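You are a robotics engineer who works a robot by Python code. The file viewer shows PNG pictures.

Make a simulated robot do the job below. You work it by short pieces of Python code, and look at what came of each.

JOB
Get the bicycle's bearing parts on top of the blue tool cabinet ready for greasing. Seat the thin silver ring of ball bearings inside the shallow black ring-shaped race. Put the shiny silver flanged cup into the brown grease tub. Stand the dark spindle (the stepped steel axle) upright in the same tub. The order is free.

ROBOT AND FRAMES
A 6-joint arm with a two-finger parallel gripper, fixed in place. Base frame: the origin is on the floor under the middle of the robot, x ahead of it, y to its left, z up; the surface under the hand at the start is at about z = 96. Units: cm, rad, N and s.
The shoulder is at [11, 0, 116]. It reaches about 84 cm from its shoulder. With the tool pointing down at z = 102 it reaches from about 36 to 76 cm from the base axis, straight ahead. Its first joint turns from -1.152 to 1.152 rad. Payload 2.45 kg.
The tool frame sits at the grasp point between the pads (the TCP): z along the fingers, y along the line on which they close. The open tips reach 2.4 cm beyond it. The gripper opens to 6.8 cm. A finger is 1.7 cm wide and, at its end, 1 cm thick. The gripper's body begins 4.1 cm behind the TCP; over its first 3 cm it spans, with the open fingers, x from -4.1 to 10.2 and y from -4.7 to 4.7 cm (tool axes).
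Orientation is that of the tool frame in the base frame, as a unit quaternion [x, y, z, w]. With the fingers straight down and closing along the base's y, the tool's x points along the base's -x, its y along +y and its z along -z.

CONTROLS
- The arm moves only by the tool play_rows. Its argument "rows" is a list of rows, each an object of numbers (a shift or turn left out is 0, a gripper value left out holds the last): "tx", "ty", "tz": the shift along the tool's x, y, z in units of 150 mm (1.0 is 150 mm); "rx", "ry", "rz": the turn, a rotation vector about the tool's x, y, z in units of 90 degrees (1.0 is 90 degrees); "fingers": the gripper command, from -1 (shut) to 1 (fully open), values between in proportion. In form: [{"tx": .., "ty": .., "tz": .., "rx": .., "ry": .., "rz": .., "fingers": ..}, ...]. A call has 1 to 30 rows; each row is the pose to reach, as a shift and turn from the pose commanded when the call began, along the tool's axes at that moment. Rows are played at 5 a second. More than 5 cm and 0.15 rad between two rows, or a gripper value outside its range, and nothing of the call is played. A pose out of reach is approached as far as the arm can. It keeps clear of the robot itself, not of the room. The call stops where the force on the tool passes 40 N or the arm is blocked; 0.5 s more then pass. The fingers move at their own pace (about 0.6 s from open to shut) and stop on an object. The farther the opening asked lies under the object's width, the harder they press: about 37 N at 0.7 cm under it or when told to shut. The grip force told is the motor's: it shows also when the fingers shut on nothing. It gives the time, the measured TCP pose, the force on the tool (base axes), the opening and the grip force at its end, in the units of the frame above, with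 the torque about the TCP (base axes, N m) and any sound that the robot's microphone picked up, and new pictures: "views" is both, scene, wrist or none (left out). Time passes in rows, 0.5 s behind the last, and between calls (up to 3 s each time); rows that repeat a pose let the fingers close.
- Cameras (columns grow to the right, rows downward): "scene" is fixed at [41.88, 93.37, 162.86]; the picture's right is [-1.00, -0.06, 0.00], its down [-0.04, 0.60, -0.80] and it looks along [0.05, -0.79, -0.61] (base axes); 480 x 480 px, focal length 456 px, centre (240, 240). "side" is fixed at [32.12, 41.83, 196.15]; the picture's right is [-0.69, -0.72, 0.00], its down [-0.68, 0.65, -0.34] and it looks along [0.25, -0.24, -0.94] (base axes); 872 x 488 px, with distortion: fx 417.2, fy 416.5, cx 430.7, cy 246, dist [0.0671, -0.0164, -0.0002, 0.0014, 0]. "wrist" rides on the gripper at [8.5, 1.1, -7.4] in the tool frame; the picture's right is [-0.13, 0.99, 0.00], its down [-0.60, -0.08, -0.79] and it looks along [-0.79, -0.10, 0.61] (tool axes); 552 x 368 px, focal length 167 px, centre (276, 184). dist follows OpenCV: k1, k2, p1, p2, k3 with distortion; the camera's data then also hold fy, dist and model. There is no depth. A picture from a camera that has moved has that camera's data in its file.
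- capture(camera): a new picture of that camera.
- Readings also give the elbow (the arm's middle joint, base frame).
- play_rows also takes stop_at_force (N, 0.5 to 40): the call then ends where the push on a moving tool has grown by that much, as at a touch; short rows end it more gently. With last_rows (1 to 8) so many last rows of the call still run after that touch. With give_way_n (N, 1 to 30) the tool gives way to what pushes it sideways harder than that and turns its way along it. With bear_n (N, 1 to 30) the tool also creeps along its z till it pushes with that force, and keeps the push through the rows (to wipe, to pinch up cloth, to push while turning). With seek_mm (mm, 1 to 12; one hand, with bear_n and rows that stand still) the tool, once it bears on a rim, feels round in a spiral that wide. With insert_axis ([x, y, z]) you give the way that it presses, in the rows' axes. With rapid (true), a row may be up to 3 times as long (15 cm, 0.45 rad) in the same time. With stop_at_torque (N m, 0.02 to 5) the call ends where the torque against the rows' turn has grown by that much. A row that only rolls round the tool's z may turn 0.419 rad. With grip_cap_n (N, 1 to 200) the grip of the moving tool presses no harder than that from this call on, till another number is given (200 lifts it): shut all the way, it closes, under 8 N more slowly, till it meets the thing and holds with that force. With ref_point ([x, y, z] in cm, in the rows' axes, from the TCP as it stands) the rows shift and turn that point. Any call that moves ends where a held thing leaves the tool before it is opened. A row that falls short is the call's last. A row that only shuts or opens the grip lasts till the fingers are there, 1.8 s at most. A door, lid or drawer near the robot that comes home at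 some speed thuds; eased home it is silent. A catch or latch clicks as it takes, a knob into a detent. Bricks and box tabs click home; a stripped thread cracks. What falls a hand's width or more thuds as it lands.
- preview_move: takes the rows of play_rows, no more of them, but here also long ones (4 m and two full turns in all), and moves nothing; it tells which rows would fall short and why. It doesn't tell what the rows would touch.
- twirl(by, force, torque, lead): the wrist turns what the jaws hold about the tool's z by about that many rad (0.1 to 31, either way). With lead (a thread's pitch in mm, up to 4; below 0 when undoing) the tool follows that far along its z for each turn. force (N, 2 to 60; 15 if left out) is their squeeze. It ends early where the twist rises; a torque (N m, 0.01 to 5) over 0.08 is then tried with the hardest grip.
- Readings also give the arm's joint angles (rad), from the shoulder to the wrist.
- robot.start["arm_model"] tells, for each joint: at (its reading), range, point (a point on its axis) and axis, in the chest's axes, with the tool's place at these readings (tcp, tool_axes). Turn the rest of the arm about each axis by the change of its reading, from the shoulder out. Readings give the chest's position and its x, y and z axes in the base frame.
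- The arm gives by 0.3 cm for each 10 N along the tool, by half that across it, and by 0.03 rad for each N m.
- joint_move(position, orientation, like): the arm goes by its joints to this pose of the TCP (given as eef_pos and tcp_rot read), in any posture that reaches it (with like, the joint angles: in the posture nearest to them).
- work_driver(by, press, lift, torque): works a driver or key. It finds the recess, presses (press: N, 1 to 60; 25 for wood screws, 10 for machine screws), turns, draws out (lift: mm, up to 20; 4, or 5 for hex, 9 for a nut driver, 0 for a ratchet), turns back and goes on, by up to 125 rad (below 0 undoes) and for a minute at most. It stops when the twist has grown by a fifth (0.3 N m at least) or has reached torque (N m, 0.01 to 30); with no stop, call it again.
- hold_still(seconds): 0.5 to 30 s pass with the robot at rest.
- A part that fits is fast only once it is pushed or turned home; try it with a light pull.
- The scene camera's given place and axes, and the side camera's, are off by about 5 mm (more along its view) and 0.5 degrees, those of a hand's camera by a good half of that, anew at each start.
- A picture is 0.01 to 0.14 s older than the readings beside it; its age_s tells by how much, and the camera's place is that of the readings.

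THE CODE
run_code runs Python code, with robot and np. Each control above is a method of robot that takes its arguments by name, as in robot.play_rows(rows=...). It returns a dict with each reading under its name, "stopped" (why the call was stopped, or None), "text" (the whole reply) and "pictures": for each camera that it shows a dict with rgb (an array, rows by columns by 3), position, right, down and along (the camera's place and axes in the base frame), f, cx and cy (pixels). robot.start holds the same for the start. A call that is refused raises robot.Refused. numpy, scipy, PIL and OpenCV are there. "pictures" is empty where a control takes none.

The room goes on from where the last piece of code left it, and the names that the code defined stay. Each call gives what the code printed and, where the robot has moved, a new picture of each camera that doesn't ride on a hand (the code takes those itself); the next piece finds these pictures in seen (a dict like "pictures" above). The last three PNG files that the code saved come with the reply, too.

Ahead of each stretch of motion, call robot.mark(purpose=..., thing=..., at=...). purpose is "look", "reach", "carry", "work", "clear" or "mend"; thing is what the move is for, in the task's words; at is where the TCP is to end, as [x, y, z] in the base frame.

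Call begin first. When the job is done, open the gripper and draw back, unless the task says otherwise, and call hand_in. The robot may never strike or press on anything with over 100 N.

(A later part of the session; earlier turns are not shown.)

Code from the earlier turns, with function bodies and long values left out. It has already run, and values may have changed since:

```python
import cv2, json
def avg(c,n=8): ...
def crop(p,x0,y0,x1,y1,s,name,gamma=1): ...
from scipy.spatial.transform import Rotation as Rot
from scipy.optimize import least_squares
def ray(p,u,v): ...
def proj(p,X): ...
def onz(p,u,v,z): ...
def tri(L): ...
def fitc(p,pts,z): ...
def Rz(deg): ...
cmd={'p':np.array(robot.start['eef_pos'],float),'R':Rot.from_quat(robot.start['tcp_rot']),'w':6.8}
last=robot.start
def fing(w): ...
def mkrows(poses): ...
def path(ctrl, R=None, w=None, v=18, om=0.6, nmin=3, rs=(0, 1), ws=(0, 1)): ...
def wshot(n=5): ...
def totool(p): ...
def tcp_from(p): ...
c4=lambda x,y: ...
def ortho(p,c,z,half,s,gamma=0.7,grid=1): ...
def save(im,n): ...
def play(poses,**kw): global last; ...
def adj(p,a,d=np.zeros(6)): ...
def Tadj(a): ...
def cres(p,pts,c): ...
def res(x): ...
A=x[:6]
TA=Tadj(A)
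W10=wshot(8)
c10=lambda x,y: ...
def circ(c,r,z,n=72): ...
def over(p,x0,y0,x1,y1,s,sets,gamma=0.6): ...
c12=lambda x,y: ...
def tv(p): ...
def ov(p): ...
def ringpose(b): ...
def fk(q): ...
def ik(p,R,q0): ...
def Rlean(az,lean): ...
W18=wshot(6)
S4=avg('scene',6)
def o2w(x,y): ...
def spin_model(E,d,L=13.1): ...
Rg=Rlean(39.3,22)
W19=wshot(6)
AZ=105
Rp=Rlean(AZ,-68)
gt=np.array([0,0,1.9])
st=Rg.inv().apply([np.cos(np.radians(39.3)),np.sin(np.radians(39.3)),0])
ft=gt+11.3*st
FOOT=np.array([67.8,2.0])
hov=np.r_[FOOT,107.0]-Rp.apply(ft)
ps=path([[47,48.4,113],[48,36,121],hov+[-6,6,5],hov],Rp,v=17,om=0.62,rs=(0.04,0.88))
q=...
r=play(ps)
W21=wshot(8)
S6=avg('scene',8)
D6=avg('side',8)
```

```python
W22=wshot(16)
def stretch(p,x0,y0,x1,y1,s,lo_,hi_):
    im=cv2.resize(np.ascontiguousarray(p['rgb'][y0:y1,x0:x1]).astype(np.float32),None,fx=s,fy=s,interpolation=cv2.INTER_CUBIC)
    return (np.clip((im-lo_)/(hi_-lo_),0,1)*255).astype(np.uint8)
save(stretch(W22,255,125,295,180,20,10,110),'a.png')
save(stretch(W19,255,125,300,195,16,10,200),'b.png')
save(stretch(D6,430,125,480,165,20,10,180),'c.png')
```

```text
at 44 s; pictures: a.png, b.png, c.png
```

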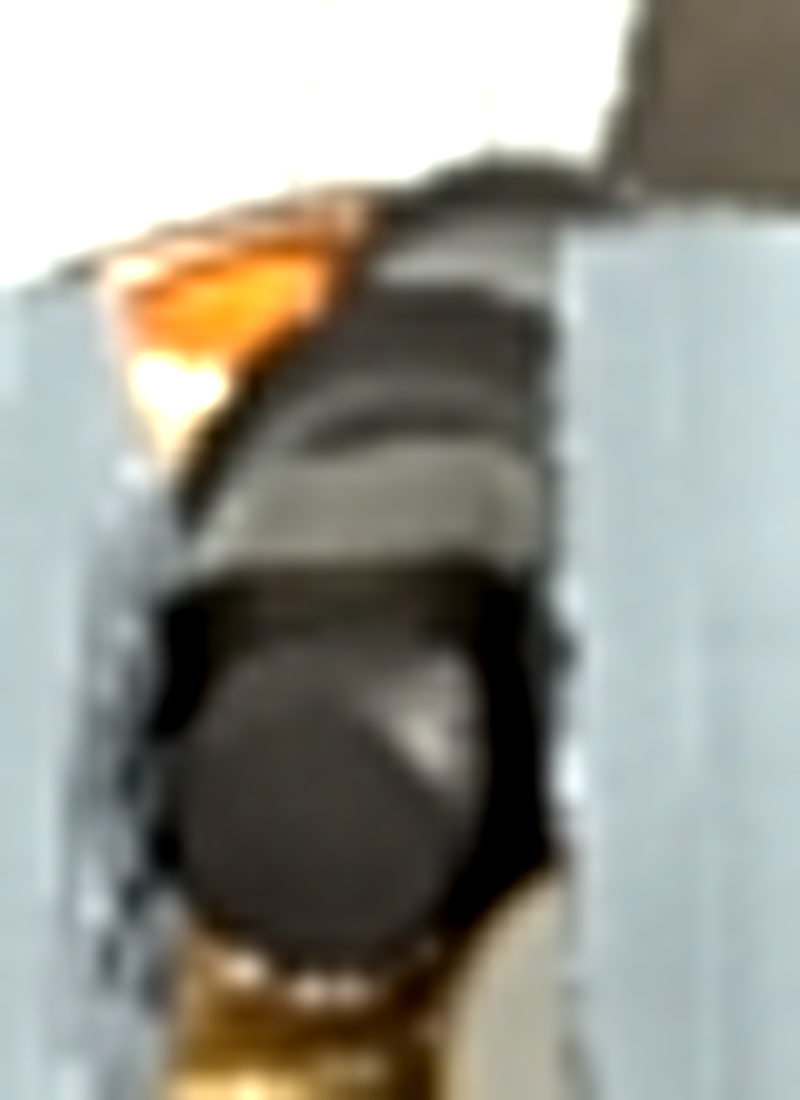

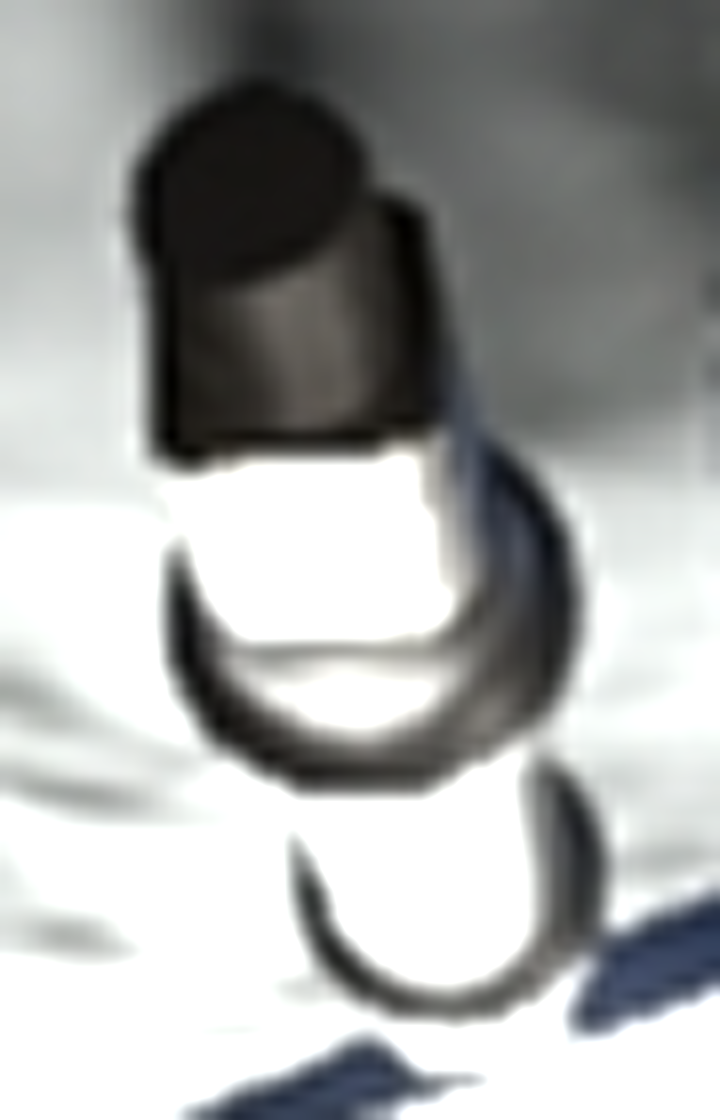

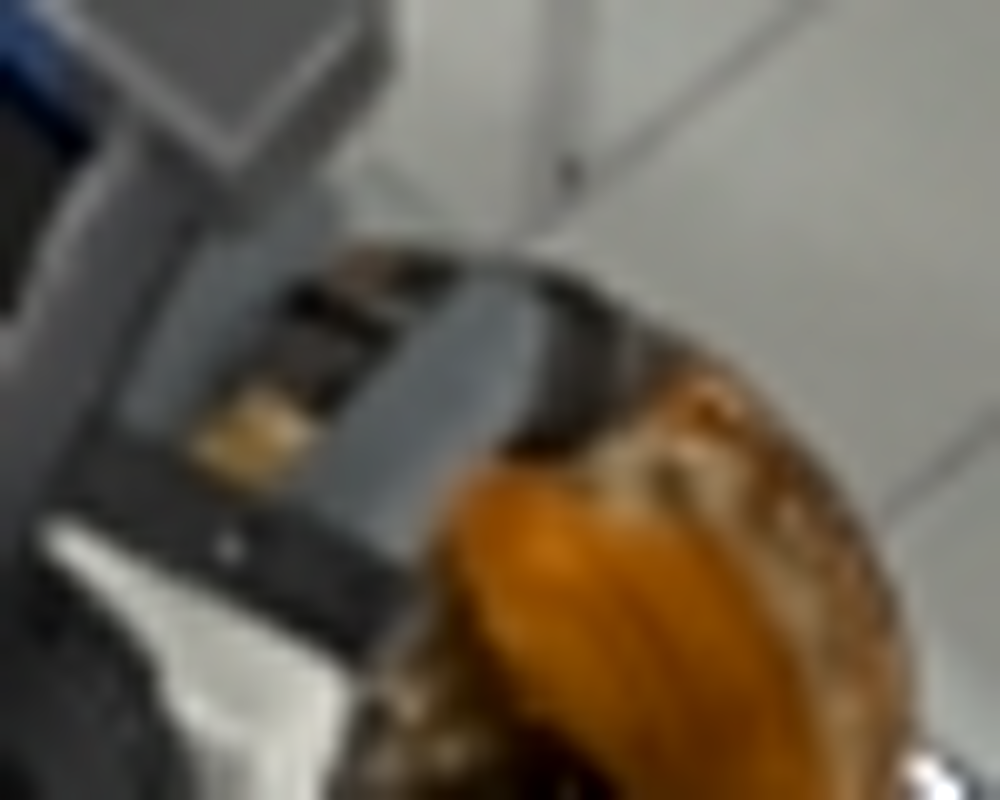

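```python
c19=lambda x,y:(255+x/16,125+y/16)
F19=[[c19(*a) for a in [(130,215),(160,135),(260,78),(335,108),(370,175),(325,245),(235,285),(160,268)]],
     [c19(*a) for a in [(163,570),(165,650),(215,742),(300,788),(400,793),(480,765),(550,712),(583,600),(565,515),(505,447)]],
     [c19(*a) for a in [(290,870),(310,945),(370,1003),(450,1022),(530,1000),(590,940),(610,870),(595,800),(555,760)]]]
c18=lambda x,y:(245+x/12,90+y/12)
F18=[[c18(*a) for a in [(243,160),(268,110),(325,92),(378,125),(362,175),(300,207),(255,195)]],
     [c18(*a) for a in [(255,510),(275,575),(340,612),(420,608),(490,575),(518,505),(495,440)]],
     [c18(*a) for a in [(334,770),(360,825),(425,850),(500,828),(538,760),(520,700)]]]
c10s=lambda x,y:(355+x/12,160+y/12)
F10=[[c10s(*a) for a in [(675,178),(720,168),(770,185),(790,215)]],
     [c10s(*a) for a in [(418,420),(440,378),(480,362),(445,470),(510,510),(590,530),(640,505),(657,460)]],
     [c10s(*a) for a in [(262,635),(280,595),(290,680),(350,712),(420,725),(450,690)]]]
def cfit(p,pts,C,d,r):
    u=np.cross(d,[0.1,1,0.05]);u/=np.linalg.norm(u); v=np.cross(d,u); out=[]
    for a in pts:
        o,dd=ray(p,*a); X=o+dd*((C-o)@d)/(dd@d); w=(X-C)/np.linalg.norm(X-C)
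        q=proj(p,[C+r*w,C+r*w+0.01*np.cross(d,w)]); tg=(q[1]-q[0])/np.linalg.norm(q[1]-q[0]); e=np.array(a)-q[0]
        out.append(e[0]*tg[1]-e[1]*tg[0])
    return np.array(out)
def sres(p,F,E,d,m):
    return np.concatenate([cfit(p,f,E+s*d,d,r) for f,s,r in zip(F,[0,m[0],m[1]],[m[2],m[3],m[3]]) if len(f)])
def f(x):
    E=x[:3]; d=np.array([np.cos(x[3])*np.cos(x[4]),np.sin(x[3])*np.cos(x[4]),np.sin(x[4])]); m=x[5:9]; dd=x[9:].reshape(3,6)
    return np.concatenate([sres(adj(p,A,k),F,E,d,m)/0.4 for p,F,k in zip((W19,W18,W10),(F19,F18,F10),dd)]+[(dd[:,:3]/0.1).ravel(),(dd[:,3:]/0.003).ravel(),[(m[0]-4.2)/.1,(m[1]-9.03)/.1]])
s=least_squares(f,np.r_[46.3,48,97,0.686,0,4.2,9,0.45,1.05,np.zeros(18)]); print(s.cost,s.x[:9],np.degrees(s.x[3:5])); SM=s.x[5:9]
c22=lambda x,y:(255+x/20,125+y/20)
F22=[[c22(*a) for a in [(178,830),(205,920),(320,975),(430,930),(470,830),(410,735),(320,695),(215,730)]],
     [c22(*a) for a in [(175,480),(235,385),(320,318),(420,288),(520,300)]],
     [c22(*a) for a in [(385,215),(440,175),(510,158),(590,172),(630,200)]]]
def inhand(F,x0=(0.8,0,0.3,1.1,0)):
    def g(x):
        d=np.array([-np.cos(x[3])*np.cos(x[4]),np.sin(x[4]),np.sin(x[3])*np.cos(x[4])])
        piv=x[:3]+2.0*d
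        return np.r_[sres(TA,F,x[:3],d,SM)/0.4,(piv-PIV)/[.2,.1,.2]]
    s=least_squares(g,x0); x=s.x
    d=np.array([-np.cos(x[3])*np.cos(x[4]),np.sin(x[4]),np.sin(x[3])*np.cos(x[4])])
    print('cost',s.cost,'E',x[:3],'ang',np.degrees(x[3:]),'sd',np.degrees(np.sqrt(np.diag(np.linalg.inv(s.jac.T@s.jac)))[3:]),'piv',x[:3]+2*d)
    return x[:3],d
t19,R19=tcp_from(W19); E19=R19.inv().apply(s.x[:3]-t19-s.x[9:12]); d19=R19.inv().apply([np.cos(s.x[3]),np.sin(s.x[3]),np.sin(s.x[4])]); PIV=E19+2*d19; PIV[1]=0; print(E19,d19,PIV)
Et,dt=inhand(F22)
save(over(tv(W22),255,125,295,180,20,[(X,c) for X,c in spin_model(Et,dt,13.2)]),'a.png')
t22,R22=tcp_from(W22); print(R22.apply(dt), t22+R22.apply(Et+13.2*dt))
save(over(D6,430,125,480,165,20,spin_model(t22+R22.apply(Et),R22.apply(dt),13.2)),'b.png')
```

```text
16.88555520193873 [46.454 47.962 96.818  0.693  0.001  4.091  8.961  0.454  1.118] [39.688  0.063]
[1.632 0.026 1.416] [-0.928  0.01   0.372] [-0.225  0.     2.16 ]
cost 5.8137910280521705 E [ 0.413 -0.092 -0.003] ang [60.086  1.549] sd [0.229 0.246] piv [-0.584 -0.038  1.73 ]
[ 0.131 -0.601 -0.788] [ 69.365  -4.376 108.923]
at 44 s; pictures: a.png, b.png
```

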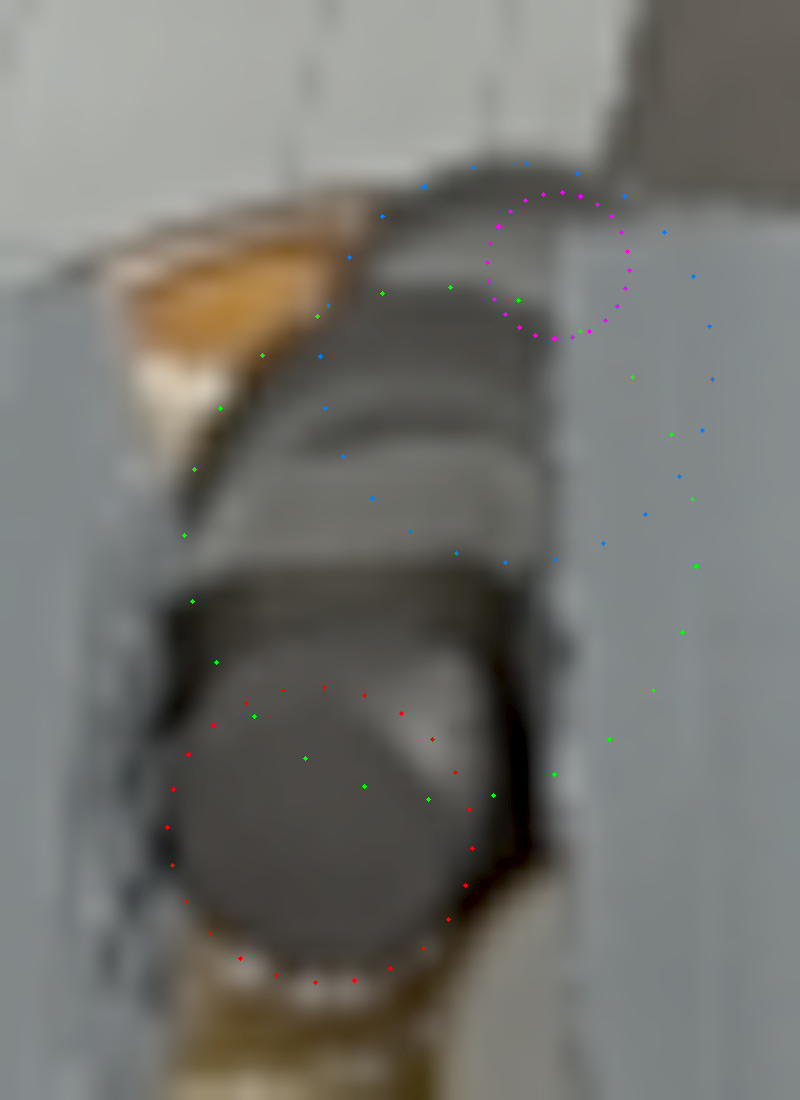

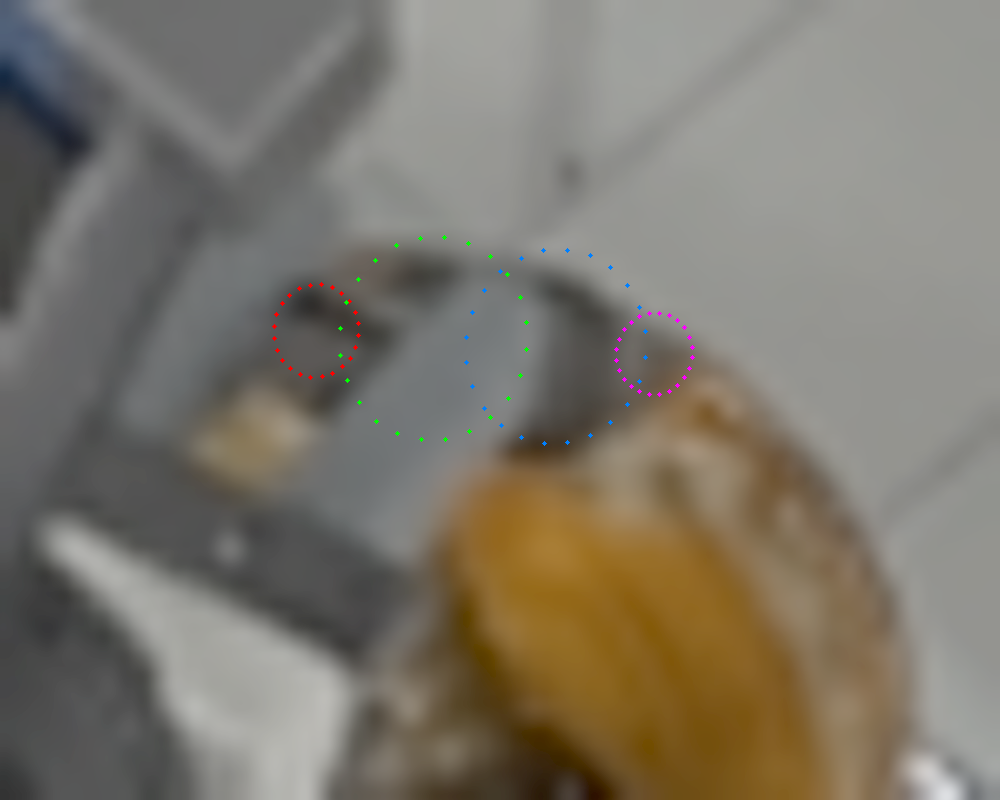

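```python
def upright(R,d):
    w=R.apply(d); ax=np.cross(w,[0,0,-1]); return Rot.from_rotvec(ax/np.linalg.norm(ax)*np.arccos(-w[2]))*R
d_=dt.copy(); d_[1]*=0.7; d_/=np.linalg.norm(d_)
Rp2=upright(cmd['R'],d_); ft=Et+13.15*d_
tgt=np.r_[FOOT,104.8]-Rp2.apply(ft)
ps=path([tgt],Rp2,om=0.45)
print(np.array([p+R.apply(ft) for p,R,_ in ps]).round(1),ik(tgt,Rp2,last['joint angles']),ik(tgt-[0,0,8],Rp2,last['joint angles']))
pv=robot.preview_move(rows=mkrows(ps))['text']; print(pv)
if 'every row' in pv:
    robot.mark(purpose='carry',thing='dark spindle',at=list(map(float,tgt-[0,0,7.3])))
    r=play(ps)
    W23=wshot(12); S7=avg('scene',10); D7=avg('side',8)
    crop(W23,0,0,552,368,2,'a.png',0.8)
    save(np.hstack([stretch(W22,255,125,295,180,18,10,130),stretch(W23,255,125,295,180,18,10,130)]),'b.png')
    crop(S7,125,125,195,210,12,'c.png',0.7)
```

```text
[[ 69.3  -4.2 108.9]
 [ 69.2  -3.8 108.4]
 [ 69.   -3.  107.6]
 [ 68.8  -2.2 106.9]
 [ 68.6  -1.4 106.3]
 [ 68.4  -0.5 105.7]
 [ 68.2   0.4 105.3]
 [ 68.    1.3 105. ]
 [ 67.8   1.8 104.8]
 [ 67.8   2.  104.8]] (array([-0.196,  0.648,  0.   ,  1.197, -0.544,  1.289, -1.472]), np.float64(6.1963664833549485e-06)) (array([-0.196,  0.728,  0.   ,  1.305, -0.582,  1.129, -1.365]), np.float64(5.456134122727116e-06))
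every row is in reach
time_s: 46.0
eef_pos: [67.72, 2.4, 117.69]
tcp_rot: [0.764, -0.592, 0.209, 0.15]
force: [1.1, -0.3, -1.9]
torque: [0.05, -0.04, -0.04]
gripper_width: 1.41
grip_force: 36.9
joint angles: [-0.197, 0.649, 0.0, 1.194, -0.543, 1.29, -1.477]
joints allow a turn about the tool's z of: [4.363, -1.396] 
cmd [ 67.625   2.323 117.739]
at 46 s; pictures: scene, side, a.png, b.png, c.png
```

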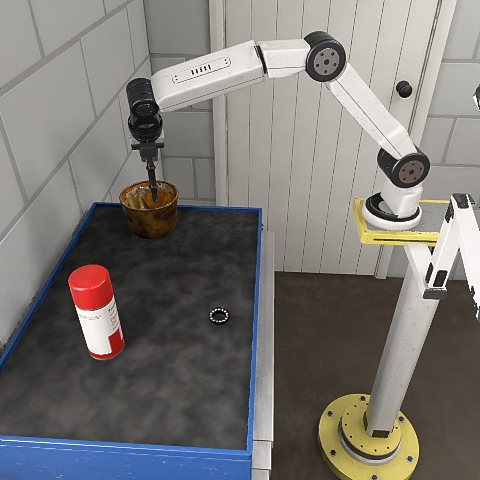

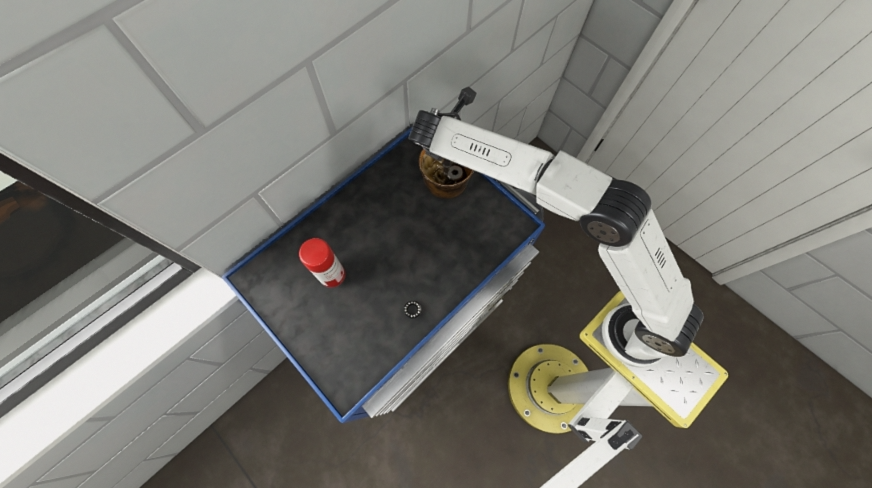

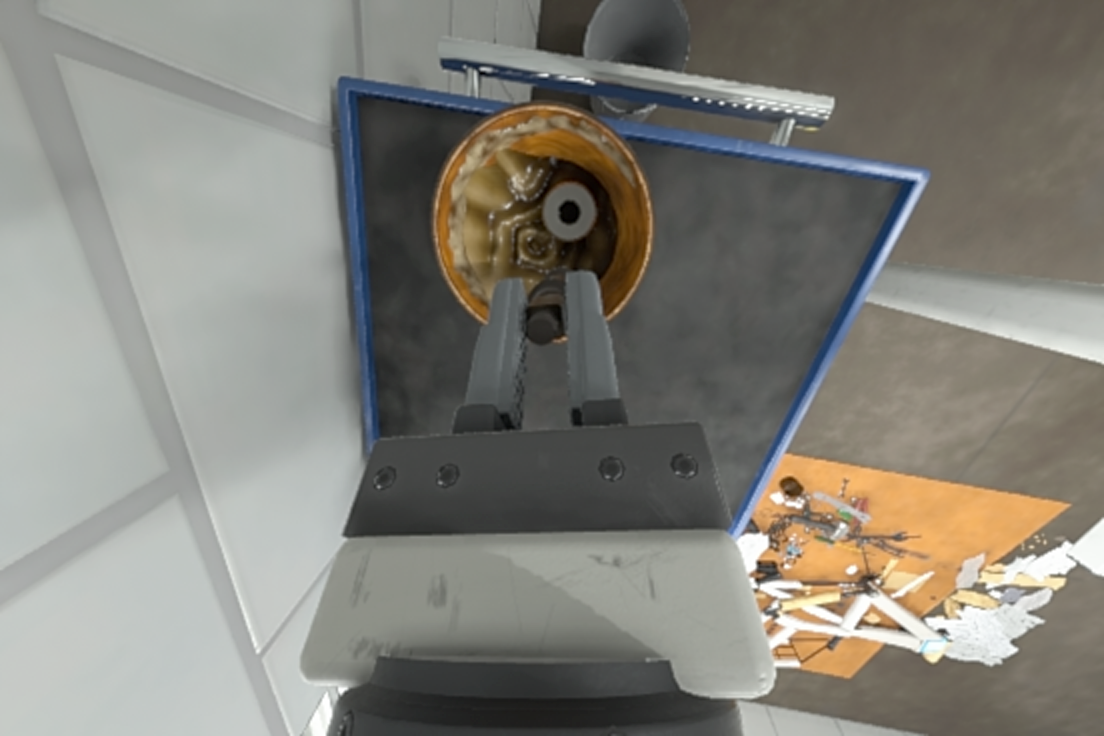

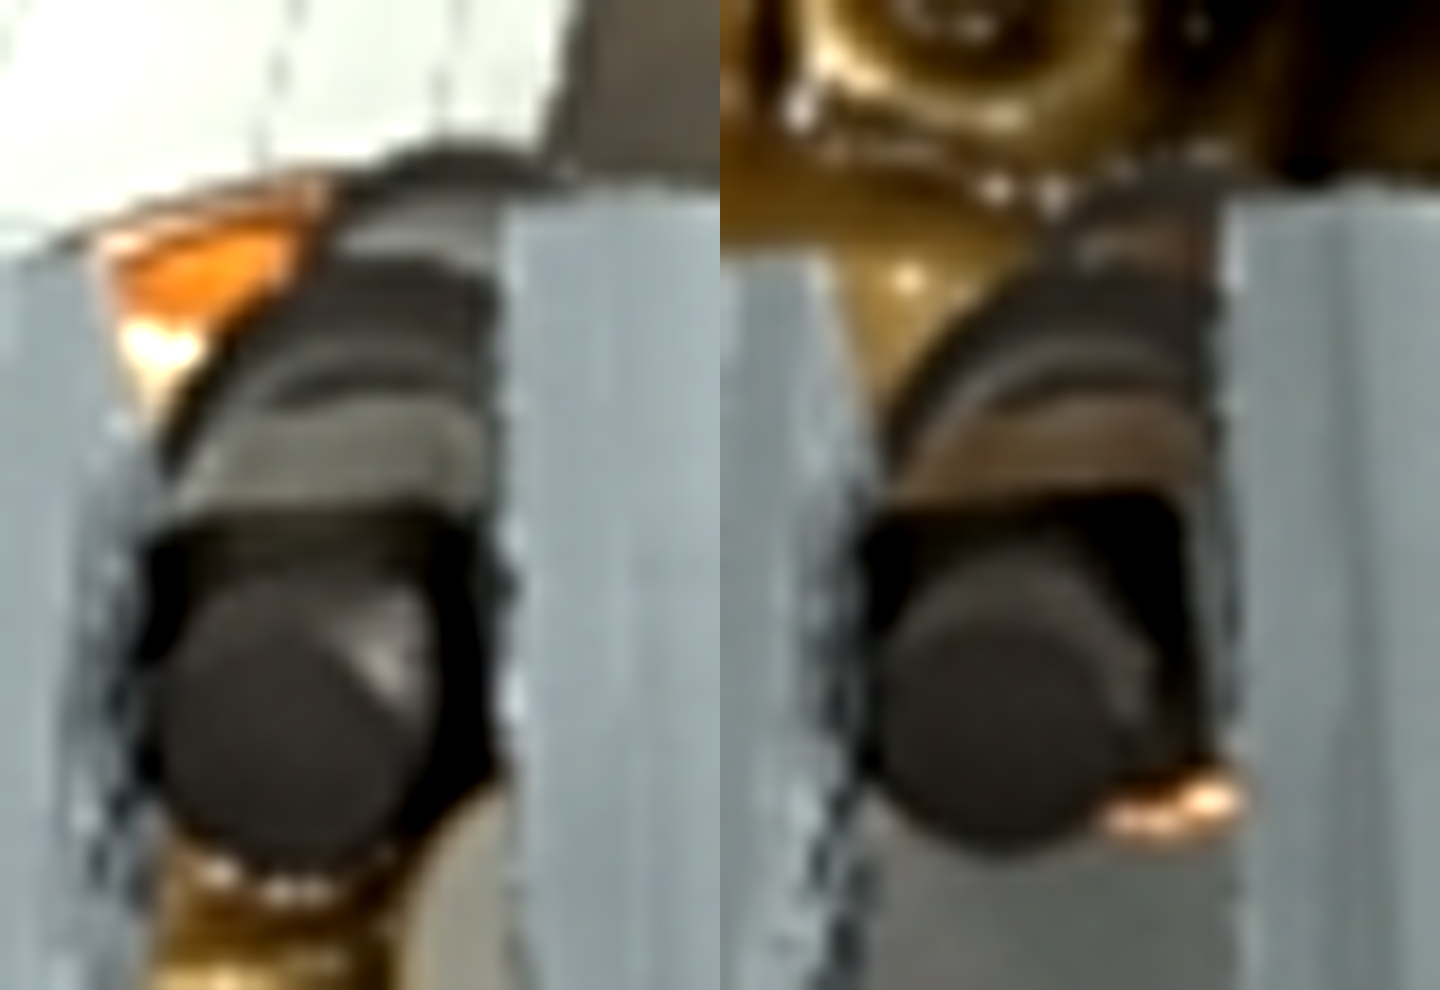

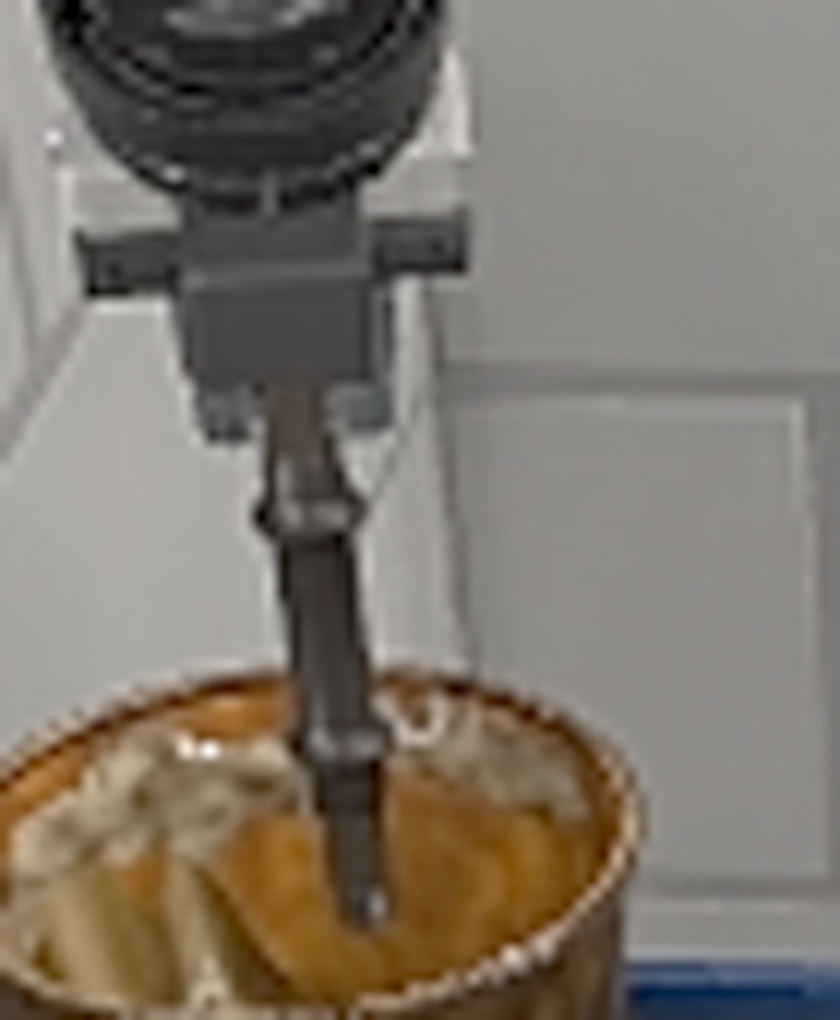

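```python
t23,R23=tcp_from(W23); Rr=Rot.from_quat(last['tcp_rot'])
c23=lambda x,y:(255+(x-720)/18,125+y/18)
F23=[[c23(*a) for a in [(873,740),(905,822),(1005,862),(1100,825),(1135,745),(1095,662),(1005,625),(912,655)]],
     [c23(*a) for a in [(885,420),(935,345),(1010,283),(1100,262),(1180,272)]],
     [c23(*a) for a in [(1040,245),(1085,192),(1160,163),(1220,166)]]]
E2,d2=inhand(F23)
for dd in (dt,d2): print('tilt deg',np.degrees(R23.apply(dd)[:2]),np.degrees(Rr.apply(dd)[:2]),np.degrees(cmd['R'].apply(dd)[:2]))
Ew=t23+R23.apply(Et)
uv=proj(S7,[Ew-[0,0,s] for s in (2,4.1,9,13.1)]); print((uv-[125,125])*12,'slope',(uv[-1,0]-uv[0,0])/(uv[-1,1]-uv[0,1]))
# silhouette centres per row against the start picture
a=S7['rgb'].astype(float); b=S4['rgb'].astype(float); rows=[]
for y in range(162,202):
    xc=125+(305+(y+.5-125-480/12)*12*0.145)/12; xs=np.arange(int(xc)-7,int(xc)+8)
    sub=np.abs(a[y,xs]-b[y,xs]).sum(1)/np.maximum(np.abs(b[y,xs]-[38,33,30]).sum(1),25)
    al=np.clip(sub,0,1); al[np.abs(xs+.5-xc)<1.3]=1; al[al<0.2]=0
    rows.append((y+.5,(al*(xs+.5)).sum()/al.sum(),al.sum()))
rows=np.array(rows); s=least_squares(lambda k:k[0]*(rows[:,0]-180)+k[1]-rows[:,1],[0.1,150],loss='soft_l1',f_scale=0.1); print(s.x,np.median(np.abs(s.fun)))
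V=adj(W23,A)
save(np.hstack([ortho(V,(70,0),97.5,8,45,0.6),ortho(V,(70,0),99,8,45,0.6)]),'a.png'); print(Ew+13.15*R23.apply(dt))
```

```text
cost 6.126662173342724 E [ 0.383 -0.118  0.074] ang [59.373  1.72 ] sd [0.244 0.278] piv [-0.635 -0.058  1.794]
tilt deg [-0.501  0.085] [-0.517 -0.011] [-0.449 -0.117]
tilt deg [-0.85   0.731] [-0.865  0.635] [-0.796  0.53 ]
[[303.622 361.242]
 [316.839 461.966]
 [346.453 687.638]
 [369.993 867.025]] slope 0.131225287697324
[  0.139 152.528] 0.17409547821247884
[ 67.893   1.941 104.9  ]
at 46 s; pictures: a.png
```

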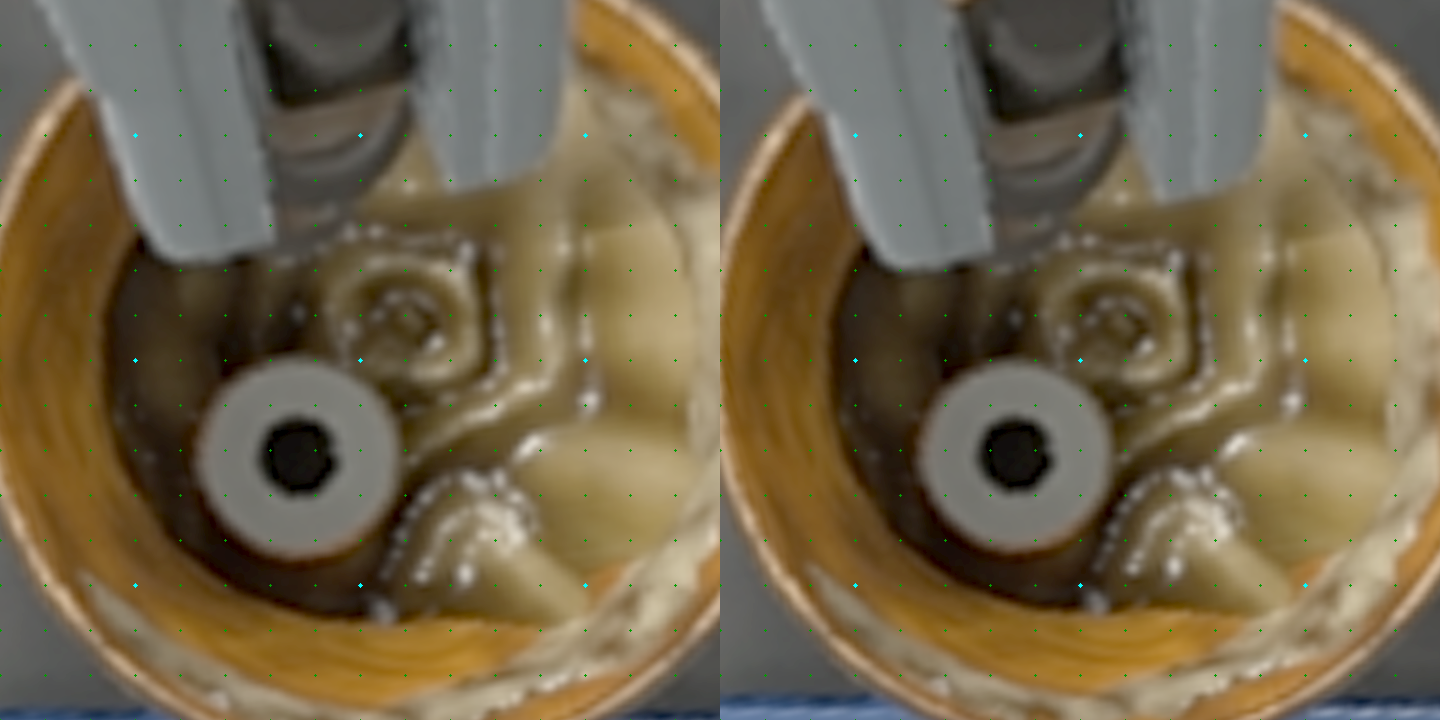

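```python
d_=R23.inv().apply([np.radians(-0.55),np.radians(0.3),-1]); d_/=np.linalg.norm(d_); dS=d_
Rp3=upright(cmd['R'],d_); ft=Et+13.15*d_
FOOT=np.array([68.1,2.0])
tgt=np.r_[FOOT,98.9]-Rp3.apply(ft)
robot.mark(purpose='carry',thing='dark spindle',at=list(map(float,tgt-[0,0,1.4])))
r=play(path([tgt],Rp3,v=7))
W24=wshot(4)
r=play([(tgt-[0,0,dz],Rp3,None) for dz in np.arange(0.2,3.0,0.17)],stop_at_force=3.5)
print('foot',cmd['p']+Rp3.apply(ft))
W25=wshot(12); S8=avg('scene',10); D8=avg('side',8)
crop(W25,190,20,360,200,6,'a.png',0.7)
save(np.hstack([stretch(W23,255,125,295,180,18,10,130),stretch(W25,255,125,295,180,18,10,130)]),'b.png')
crop(np.hstack([S8['rgb'][140:240,115:195],D8['rgb'][110:210,405:485]]),0,0,160,100,9,'c.png',0.7)
```

```text
time_s: 47.6
eef_pos: [67.93, 2.27, 111.71]
tcp_rot: [0.764, -0.592, 0.212, 0.149]
force: [0.2, 0.0, -1.5]
torque: [0.01, 0.01, 0.02]
gripper_width: 1.41
grip_force: 37.2
joint angles: [-0.197, 0.707, 0.0, 1.278, -0.574, 1.162, -1.393]
joints allow a turn about the tool's z of: [4.363, -1.571] 
cmd [ 67.927   2.323 111.837]
time_s: 50.1
eef_pos: [67.94, 2.4, 110.62]
tcp_rot: [0.764, -0.592, 0.212, 0.149]
force: [-0.4, -0.4, -1.6]
torque: [0.01, -0.02, 0.01]
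gripper_width: 1.41
grip_force: 36.8
joint angles: [-0.195, 0.723, 0.0, 1.288, -0.579, 1.143, -1.377]
joints allow a turn about the tool's z of: [4.363, -1.571]
stopped in row 10: the force on the tool changed by as much as was asked; the commanded pose now lies on the row's line, as far along as the tool got 
cmd [ 67.927   2.323 110.62 ]
foot [68.1    2.    97.683]
at 50 s; pictures: scene, side, a.png, b.png, c.png
```

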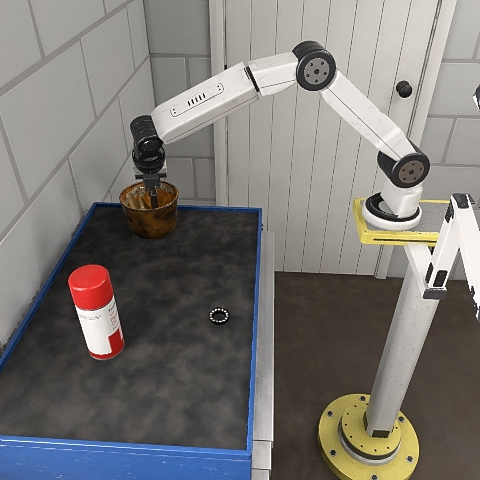

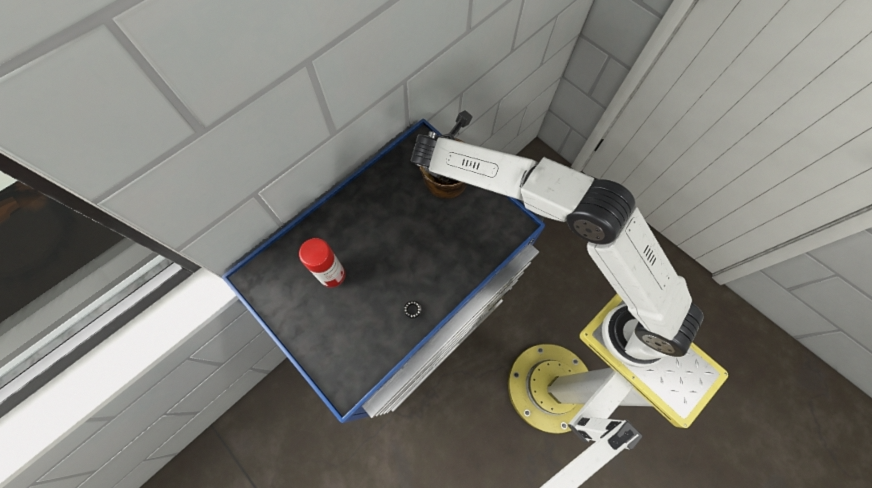

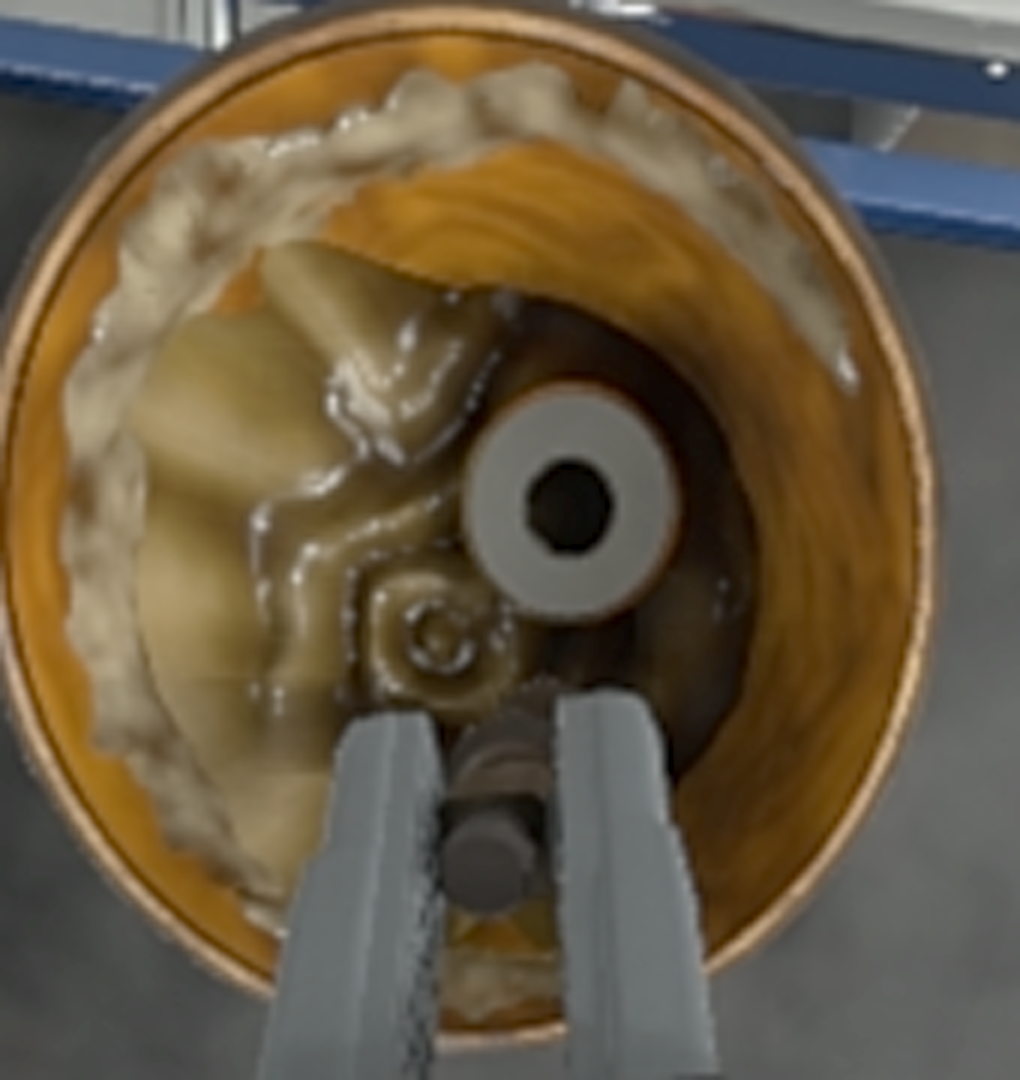

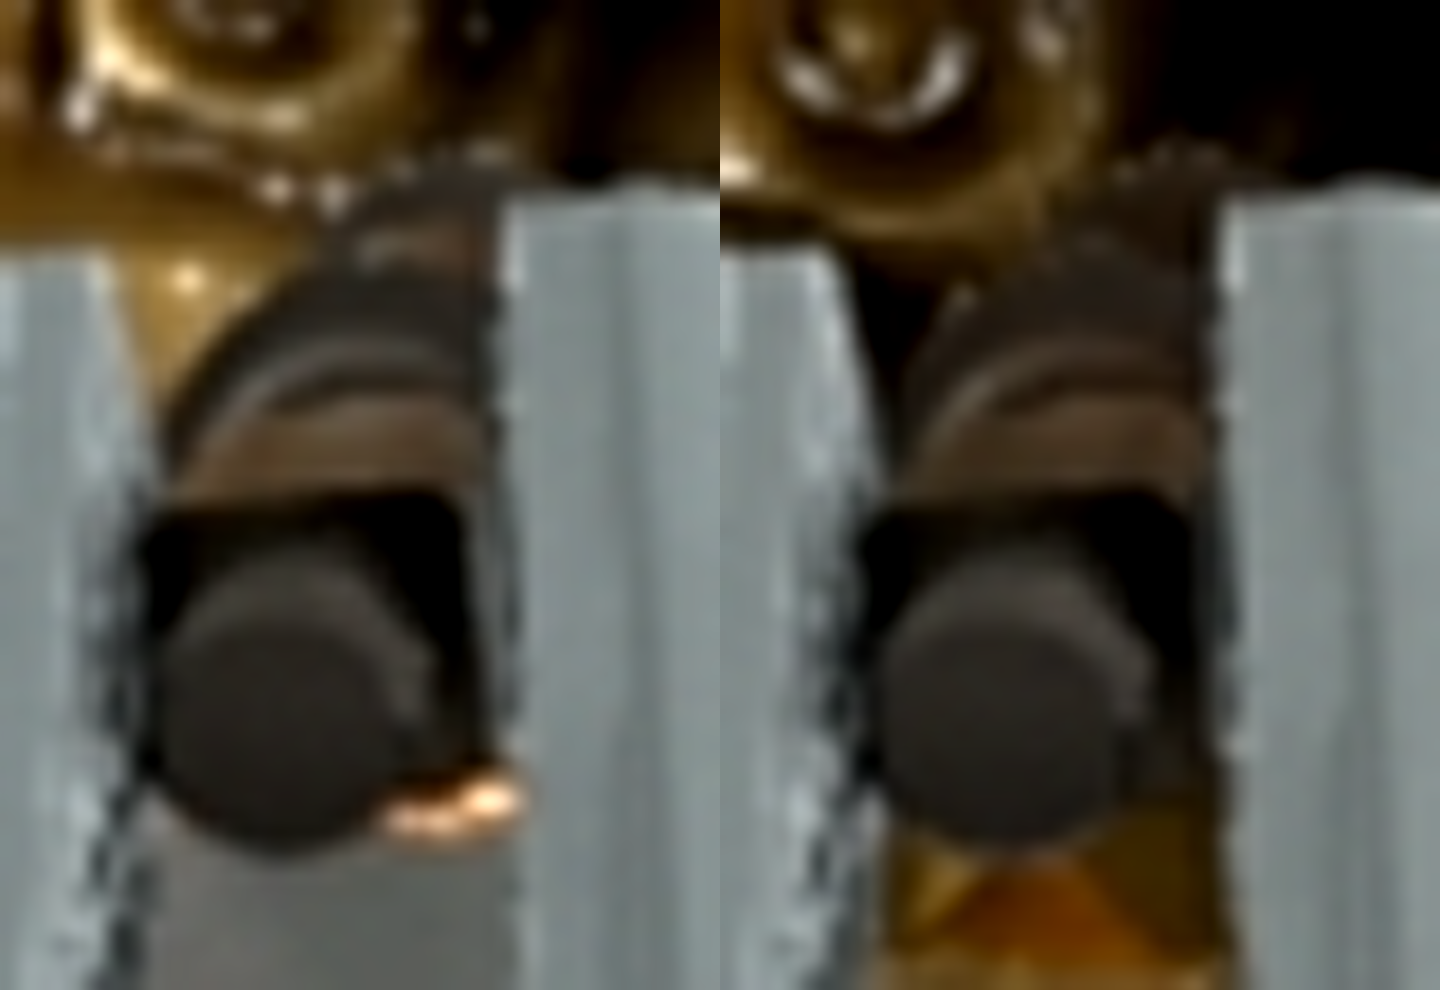

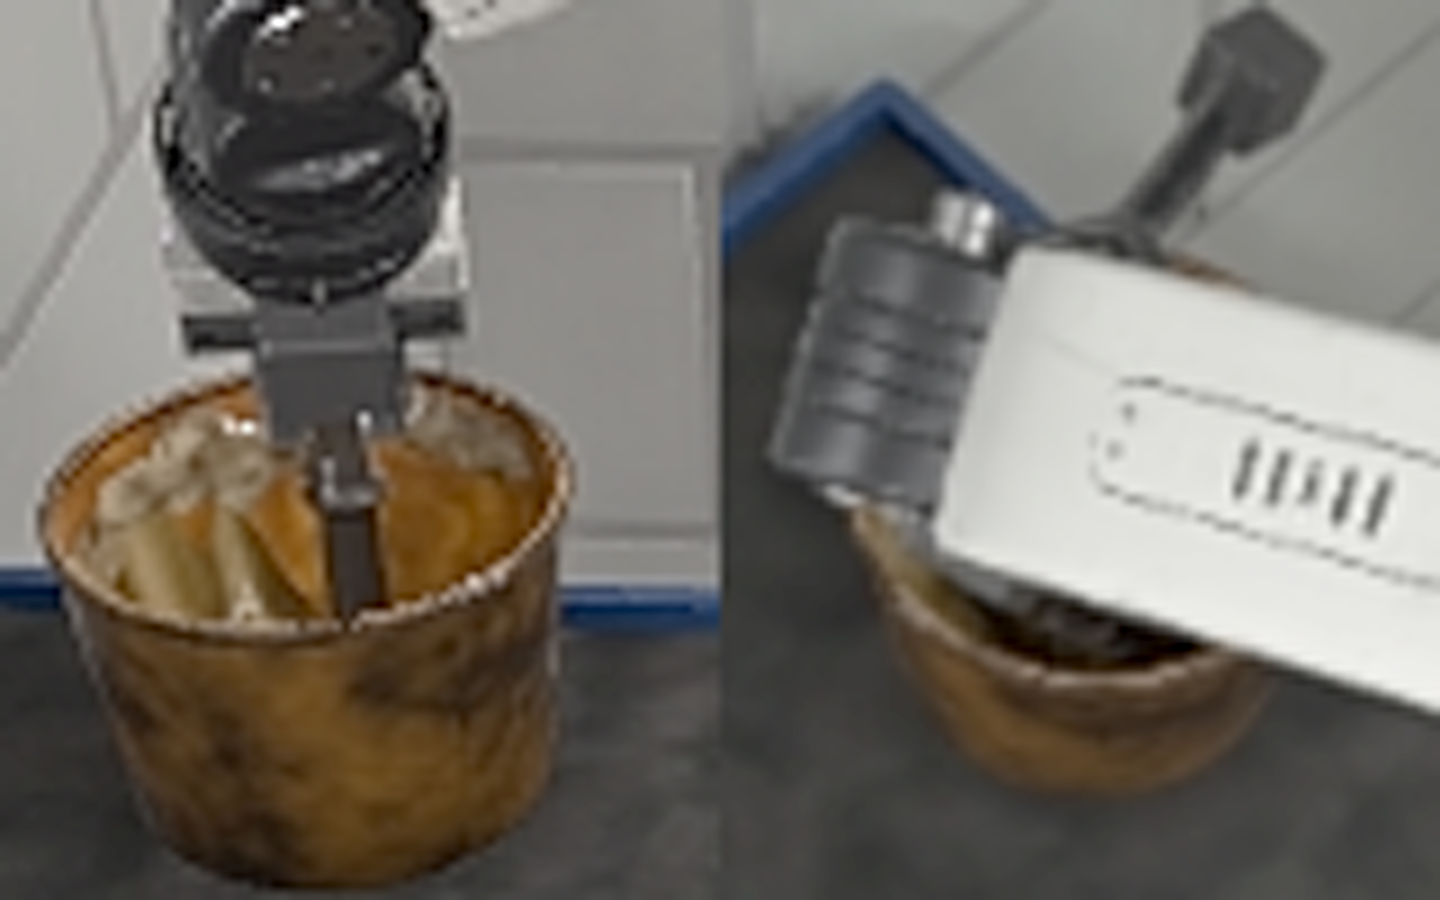

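```python
p0=cmd['p']-[0,0,0.13]
r=play([(p0,cmd['R'],None)]*3)
W26=wshot(6); t26,R26=tcp_from(W26); print(np.degrees(R26.apply(dS)[:2]),np.degrees(Rot.from_quat(r['tcp_rot']).apply(dS)[:2]))
save(np.hstack([stretch(W25,255,125,295,180,18,10,130),stretch(W26,255,125,295,180,18,10,130)]),'b.png')
```

```text
time_s: 50.7
eef_pos: [67.95, 2.4, 110.62]
tcp_rot: [0.764, -0.591, 0.213, 0.148]
force: [-0.7, -0.4, 1.5]
mean force: [-0.28, -0.17, 1.48]
torque: [-0.04, 0.02, -0.02]
gripper_width: 1.41
grip_force: 36.7
joint angles: [-0.197, 0.723, 0.0, 1.288, -0.581, 1.141, -1.377]
joints allow a turn about the tool's z of: [4.363, -1.571] 
cmd [ 67.927   2.323 110.49 ]
[-0.078  0.219] [-0.097  0.083]
at 51 s; pictures: scene, side, b.png
```

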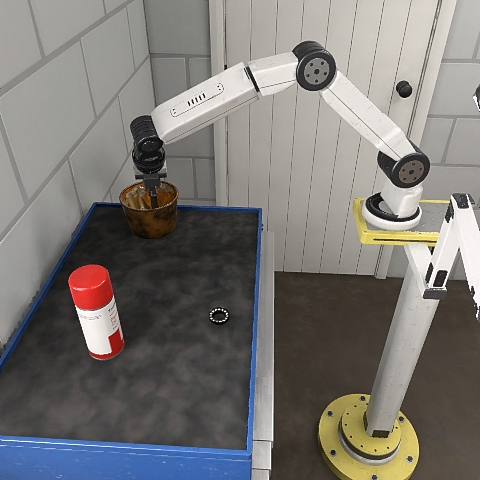

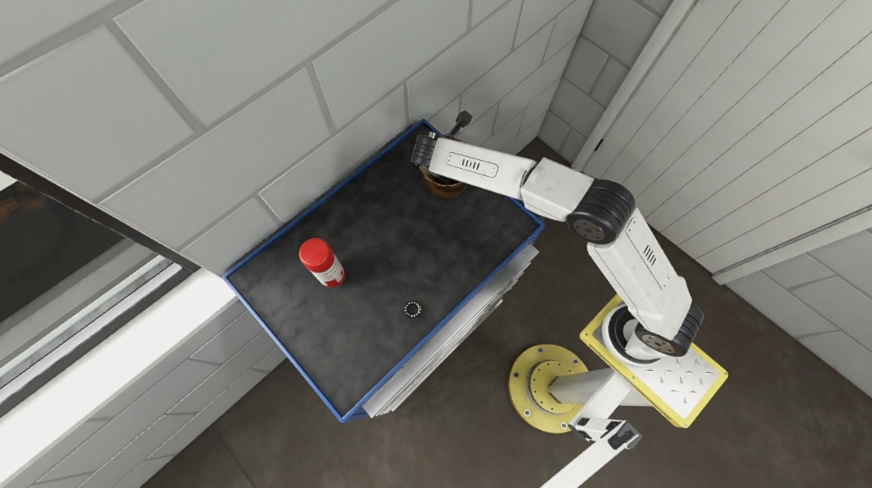

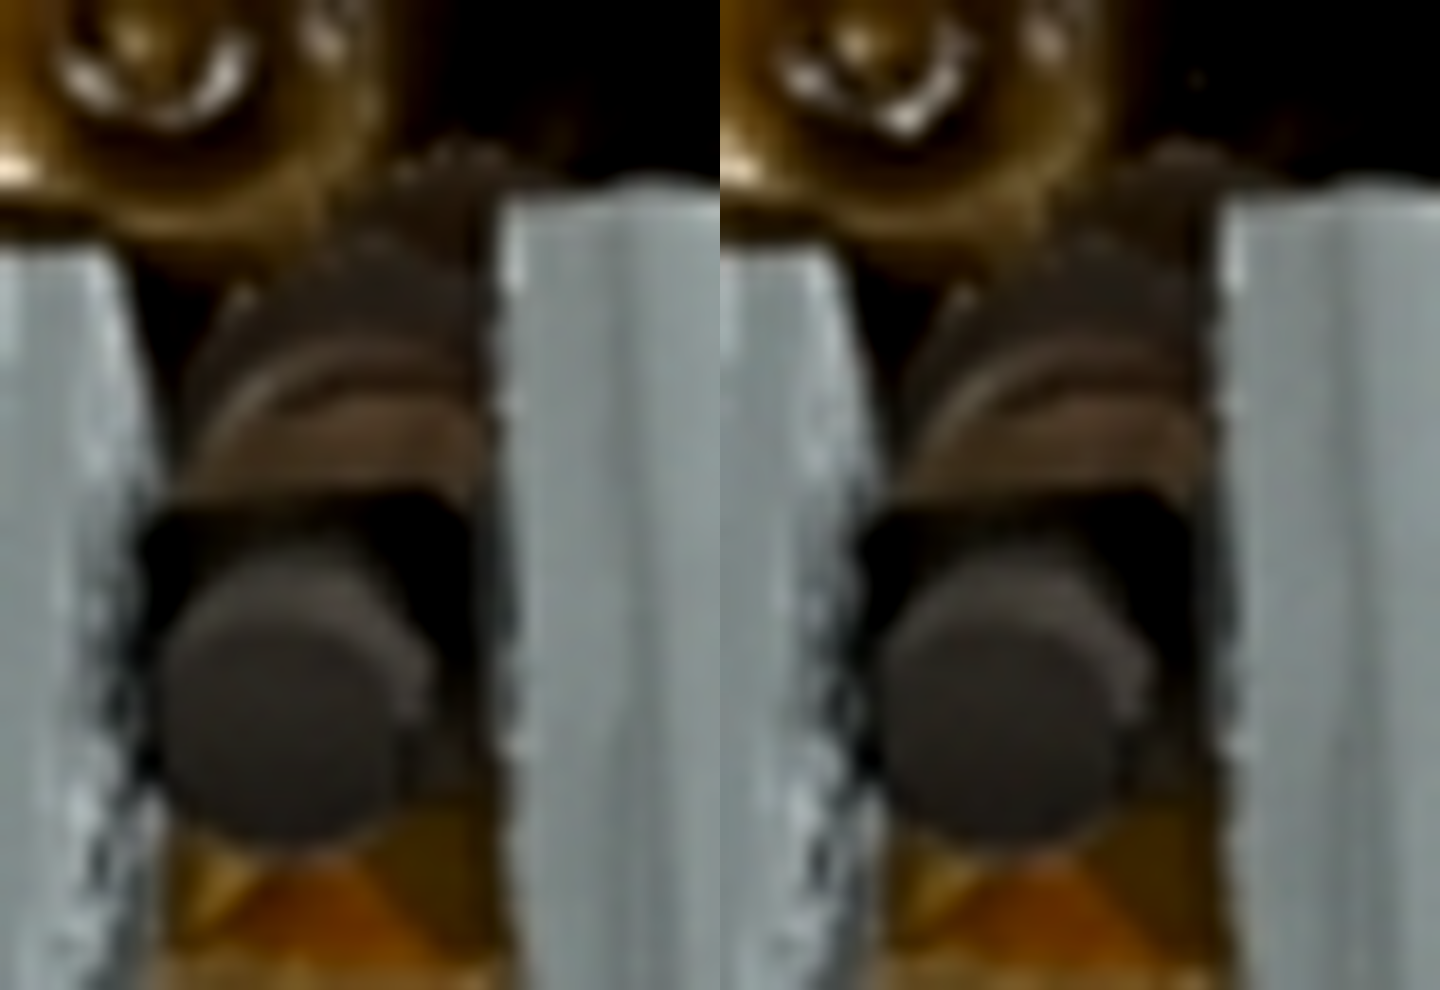

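```python
robot.mark(purpose='clear',thing='dark spindle',at=list(map(float,cmd['p'])))
p0=cmd['p']+[0,0,0.03]
r=play([(p0,cmd['R'],w) for w in (1.75,1.75,2.1,2.8,3.8)])
W27=wshot(6); S9=avg('scene',6)
crop(W27,190,20,360,200,6,'a.png',0.7)
crop(S9,115,140,195,240,9,'c.png',0.7)
```

```text
time_s: 52.3
eef_pos: [68.01, 2.22, 110.48]
tcp_rot: [0.763, -0.591, 0.213, 0.149]
force: [0.1, -0.1, -0.1]
mean force: [0.11, -0.05, 0.21]
torque: [-0.02, 0.03, 0.01]
gripper_width: 3.83
grip_force: 0.1
joint angles: [-0.195, 0.724, 0.0, 1.29, -0.581, 1.138, -1.375]
joints allow a turn about the tool's z of: [4.363, -1.571] 
cmd [ 67.927   2.323 110.52 ]
at 52 s; pictures: scene, side, a.png, c.png
```

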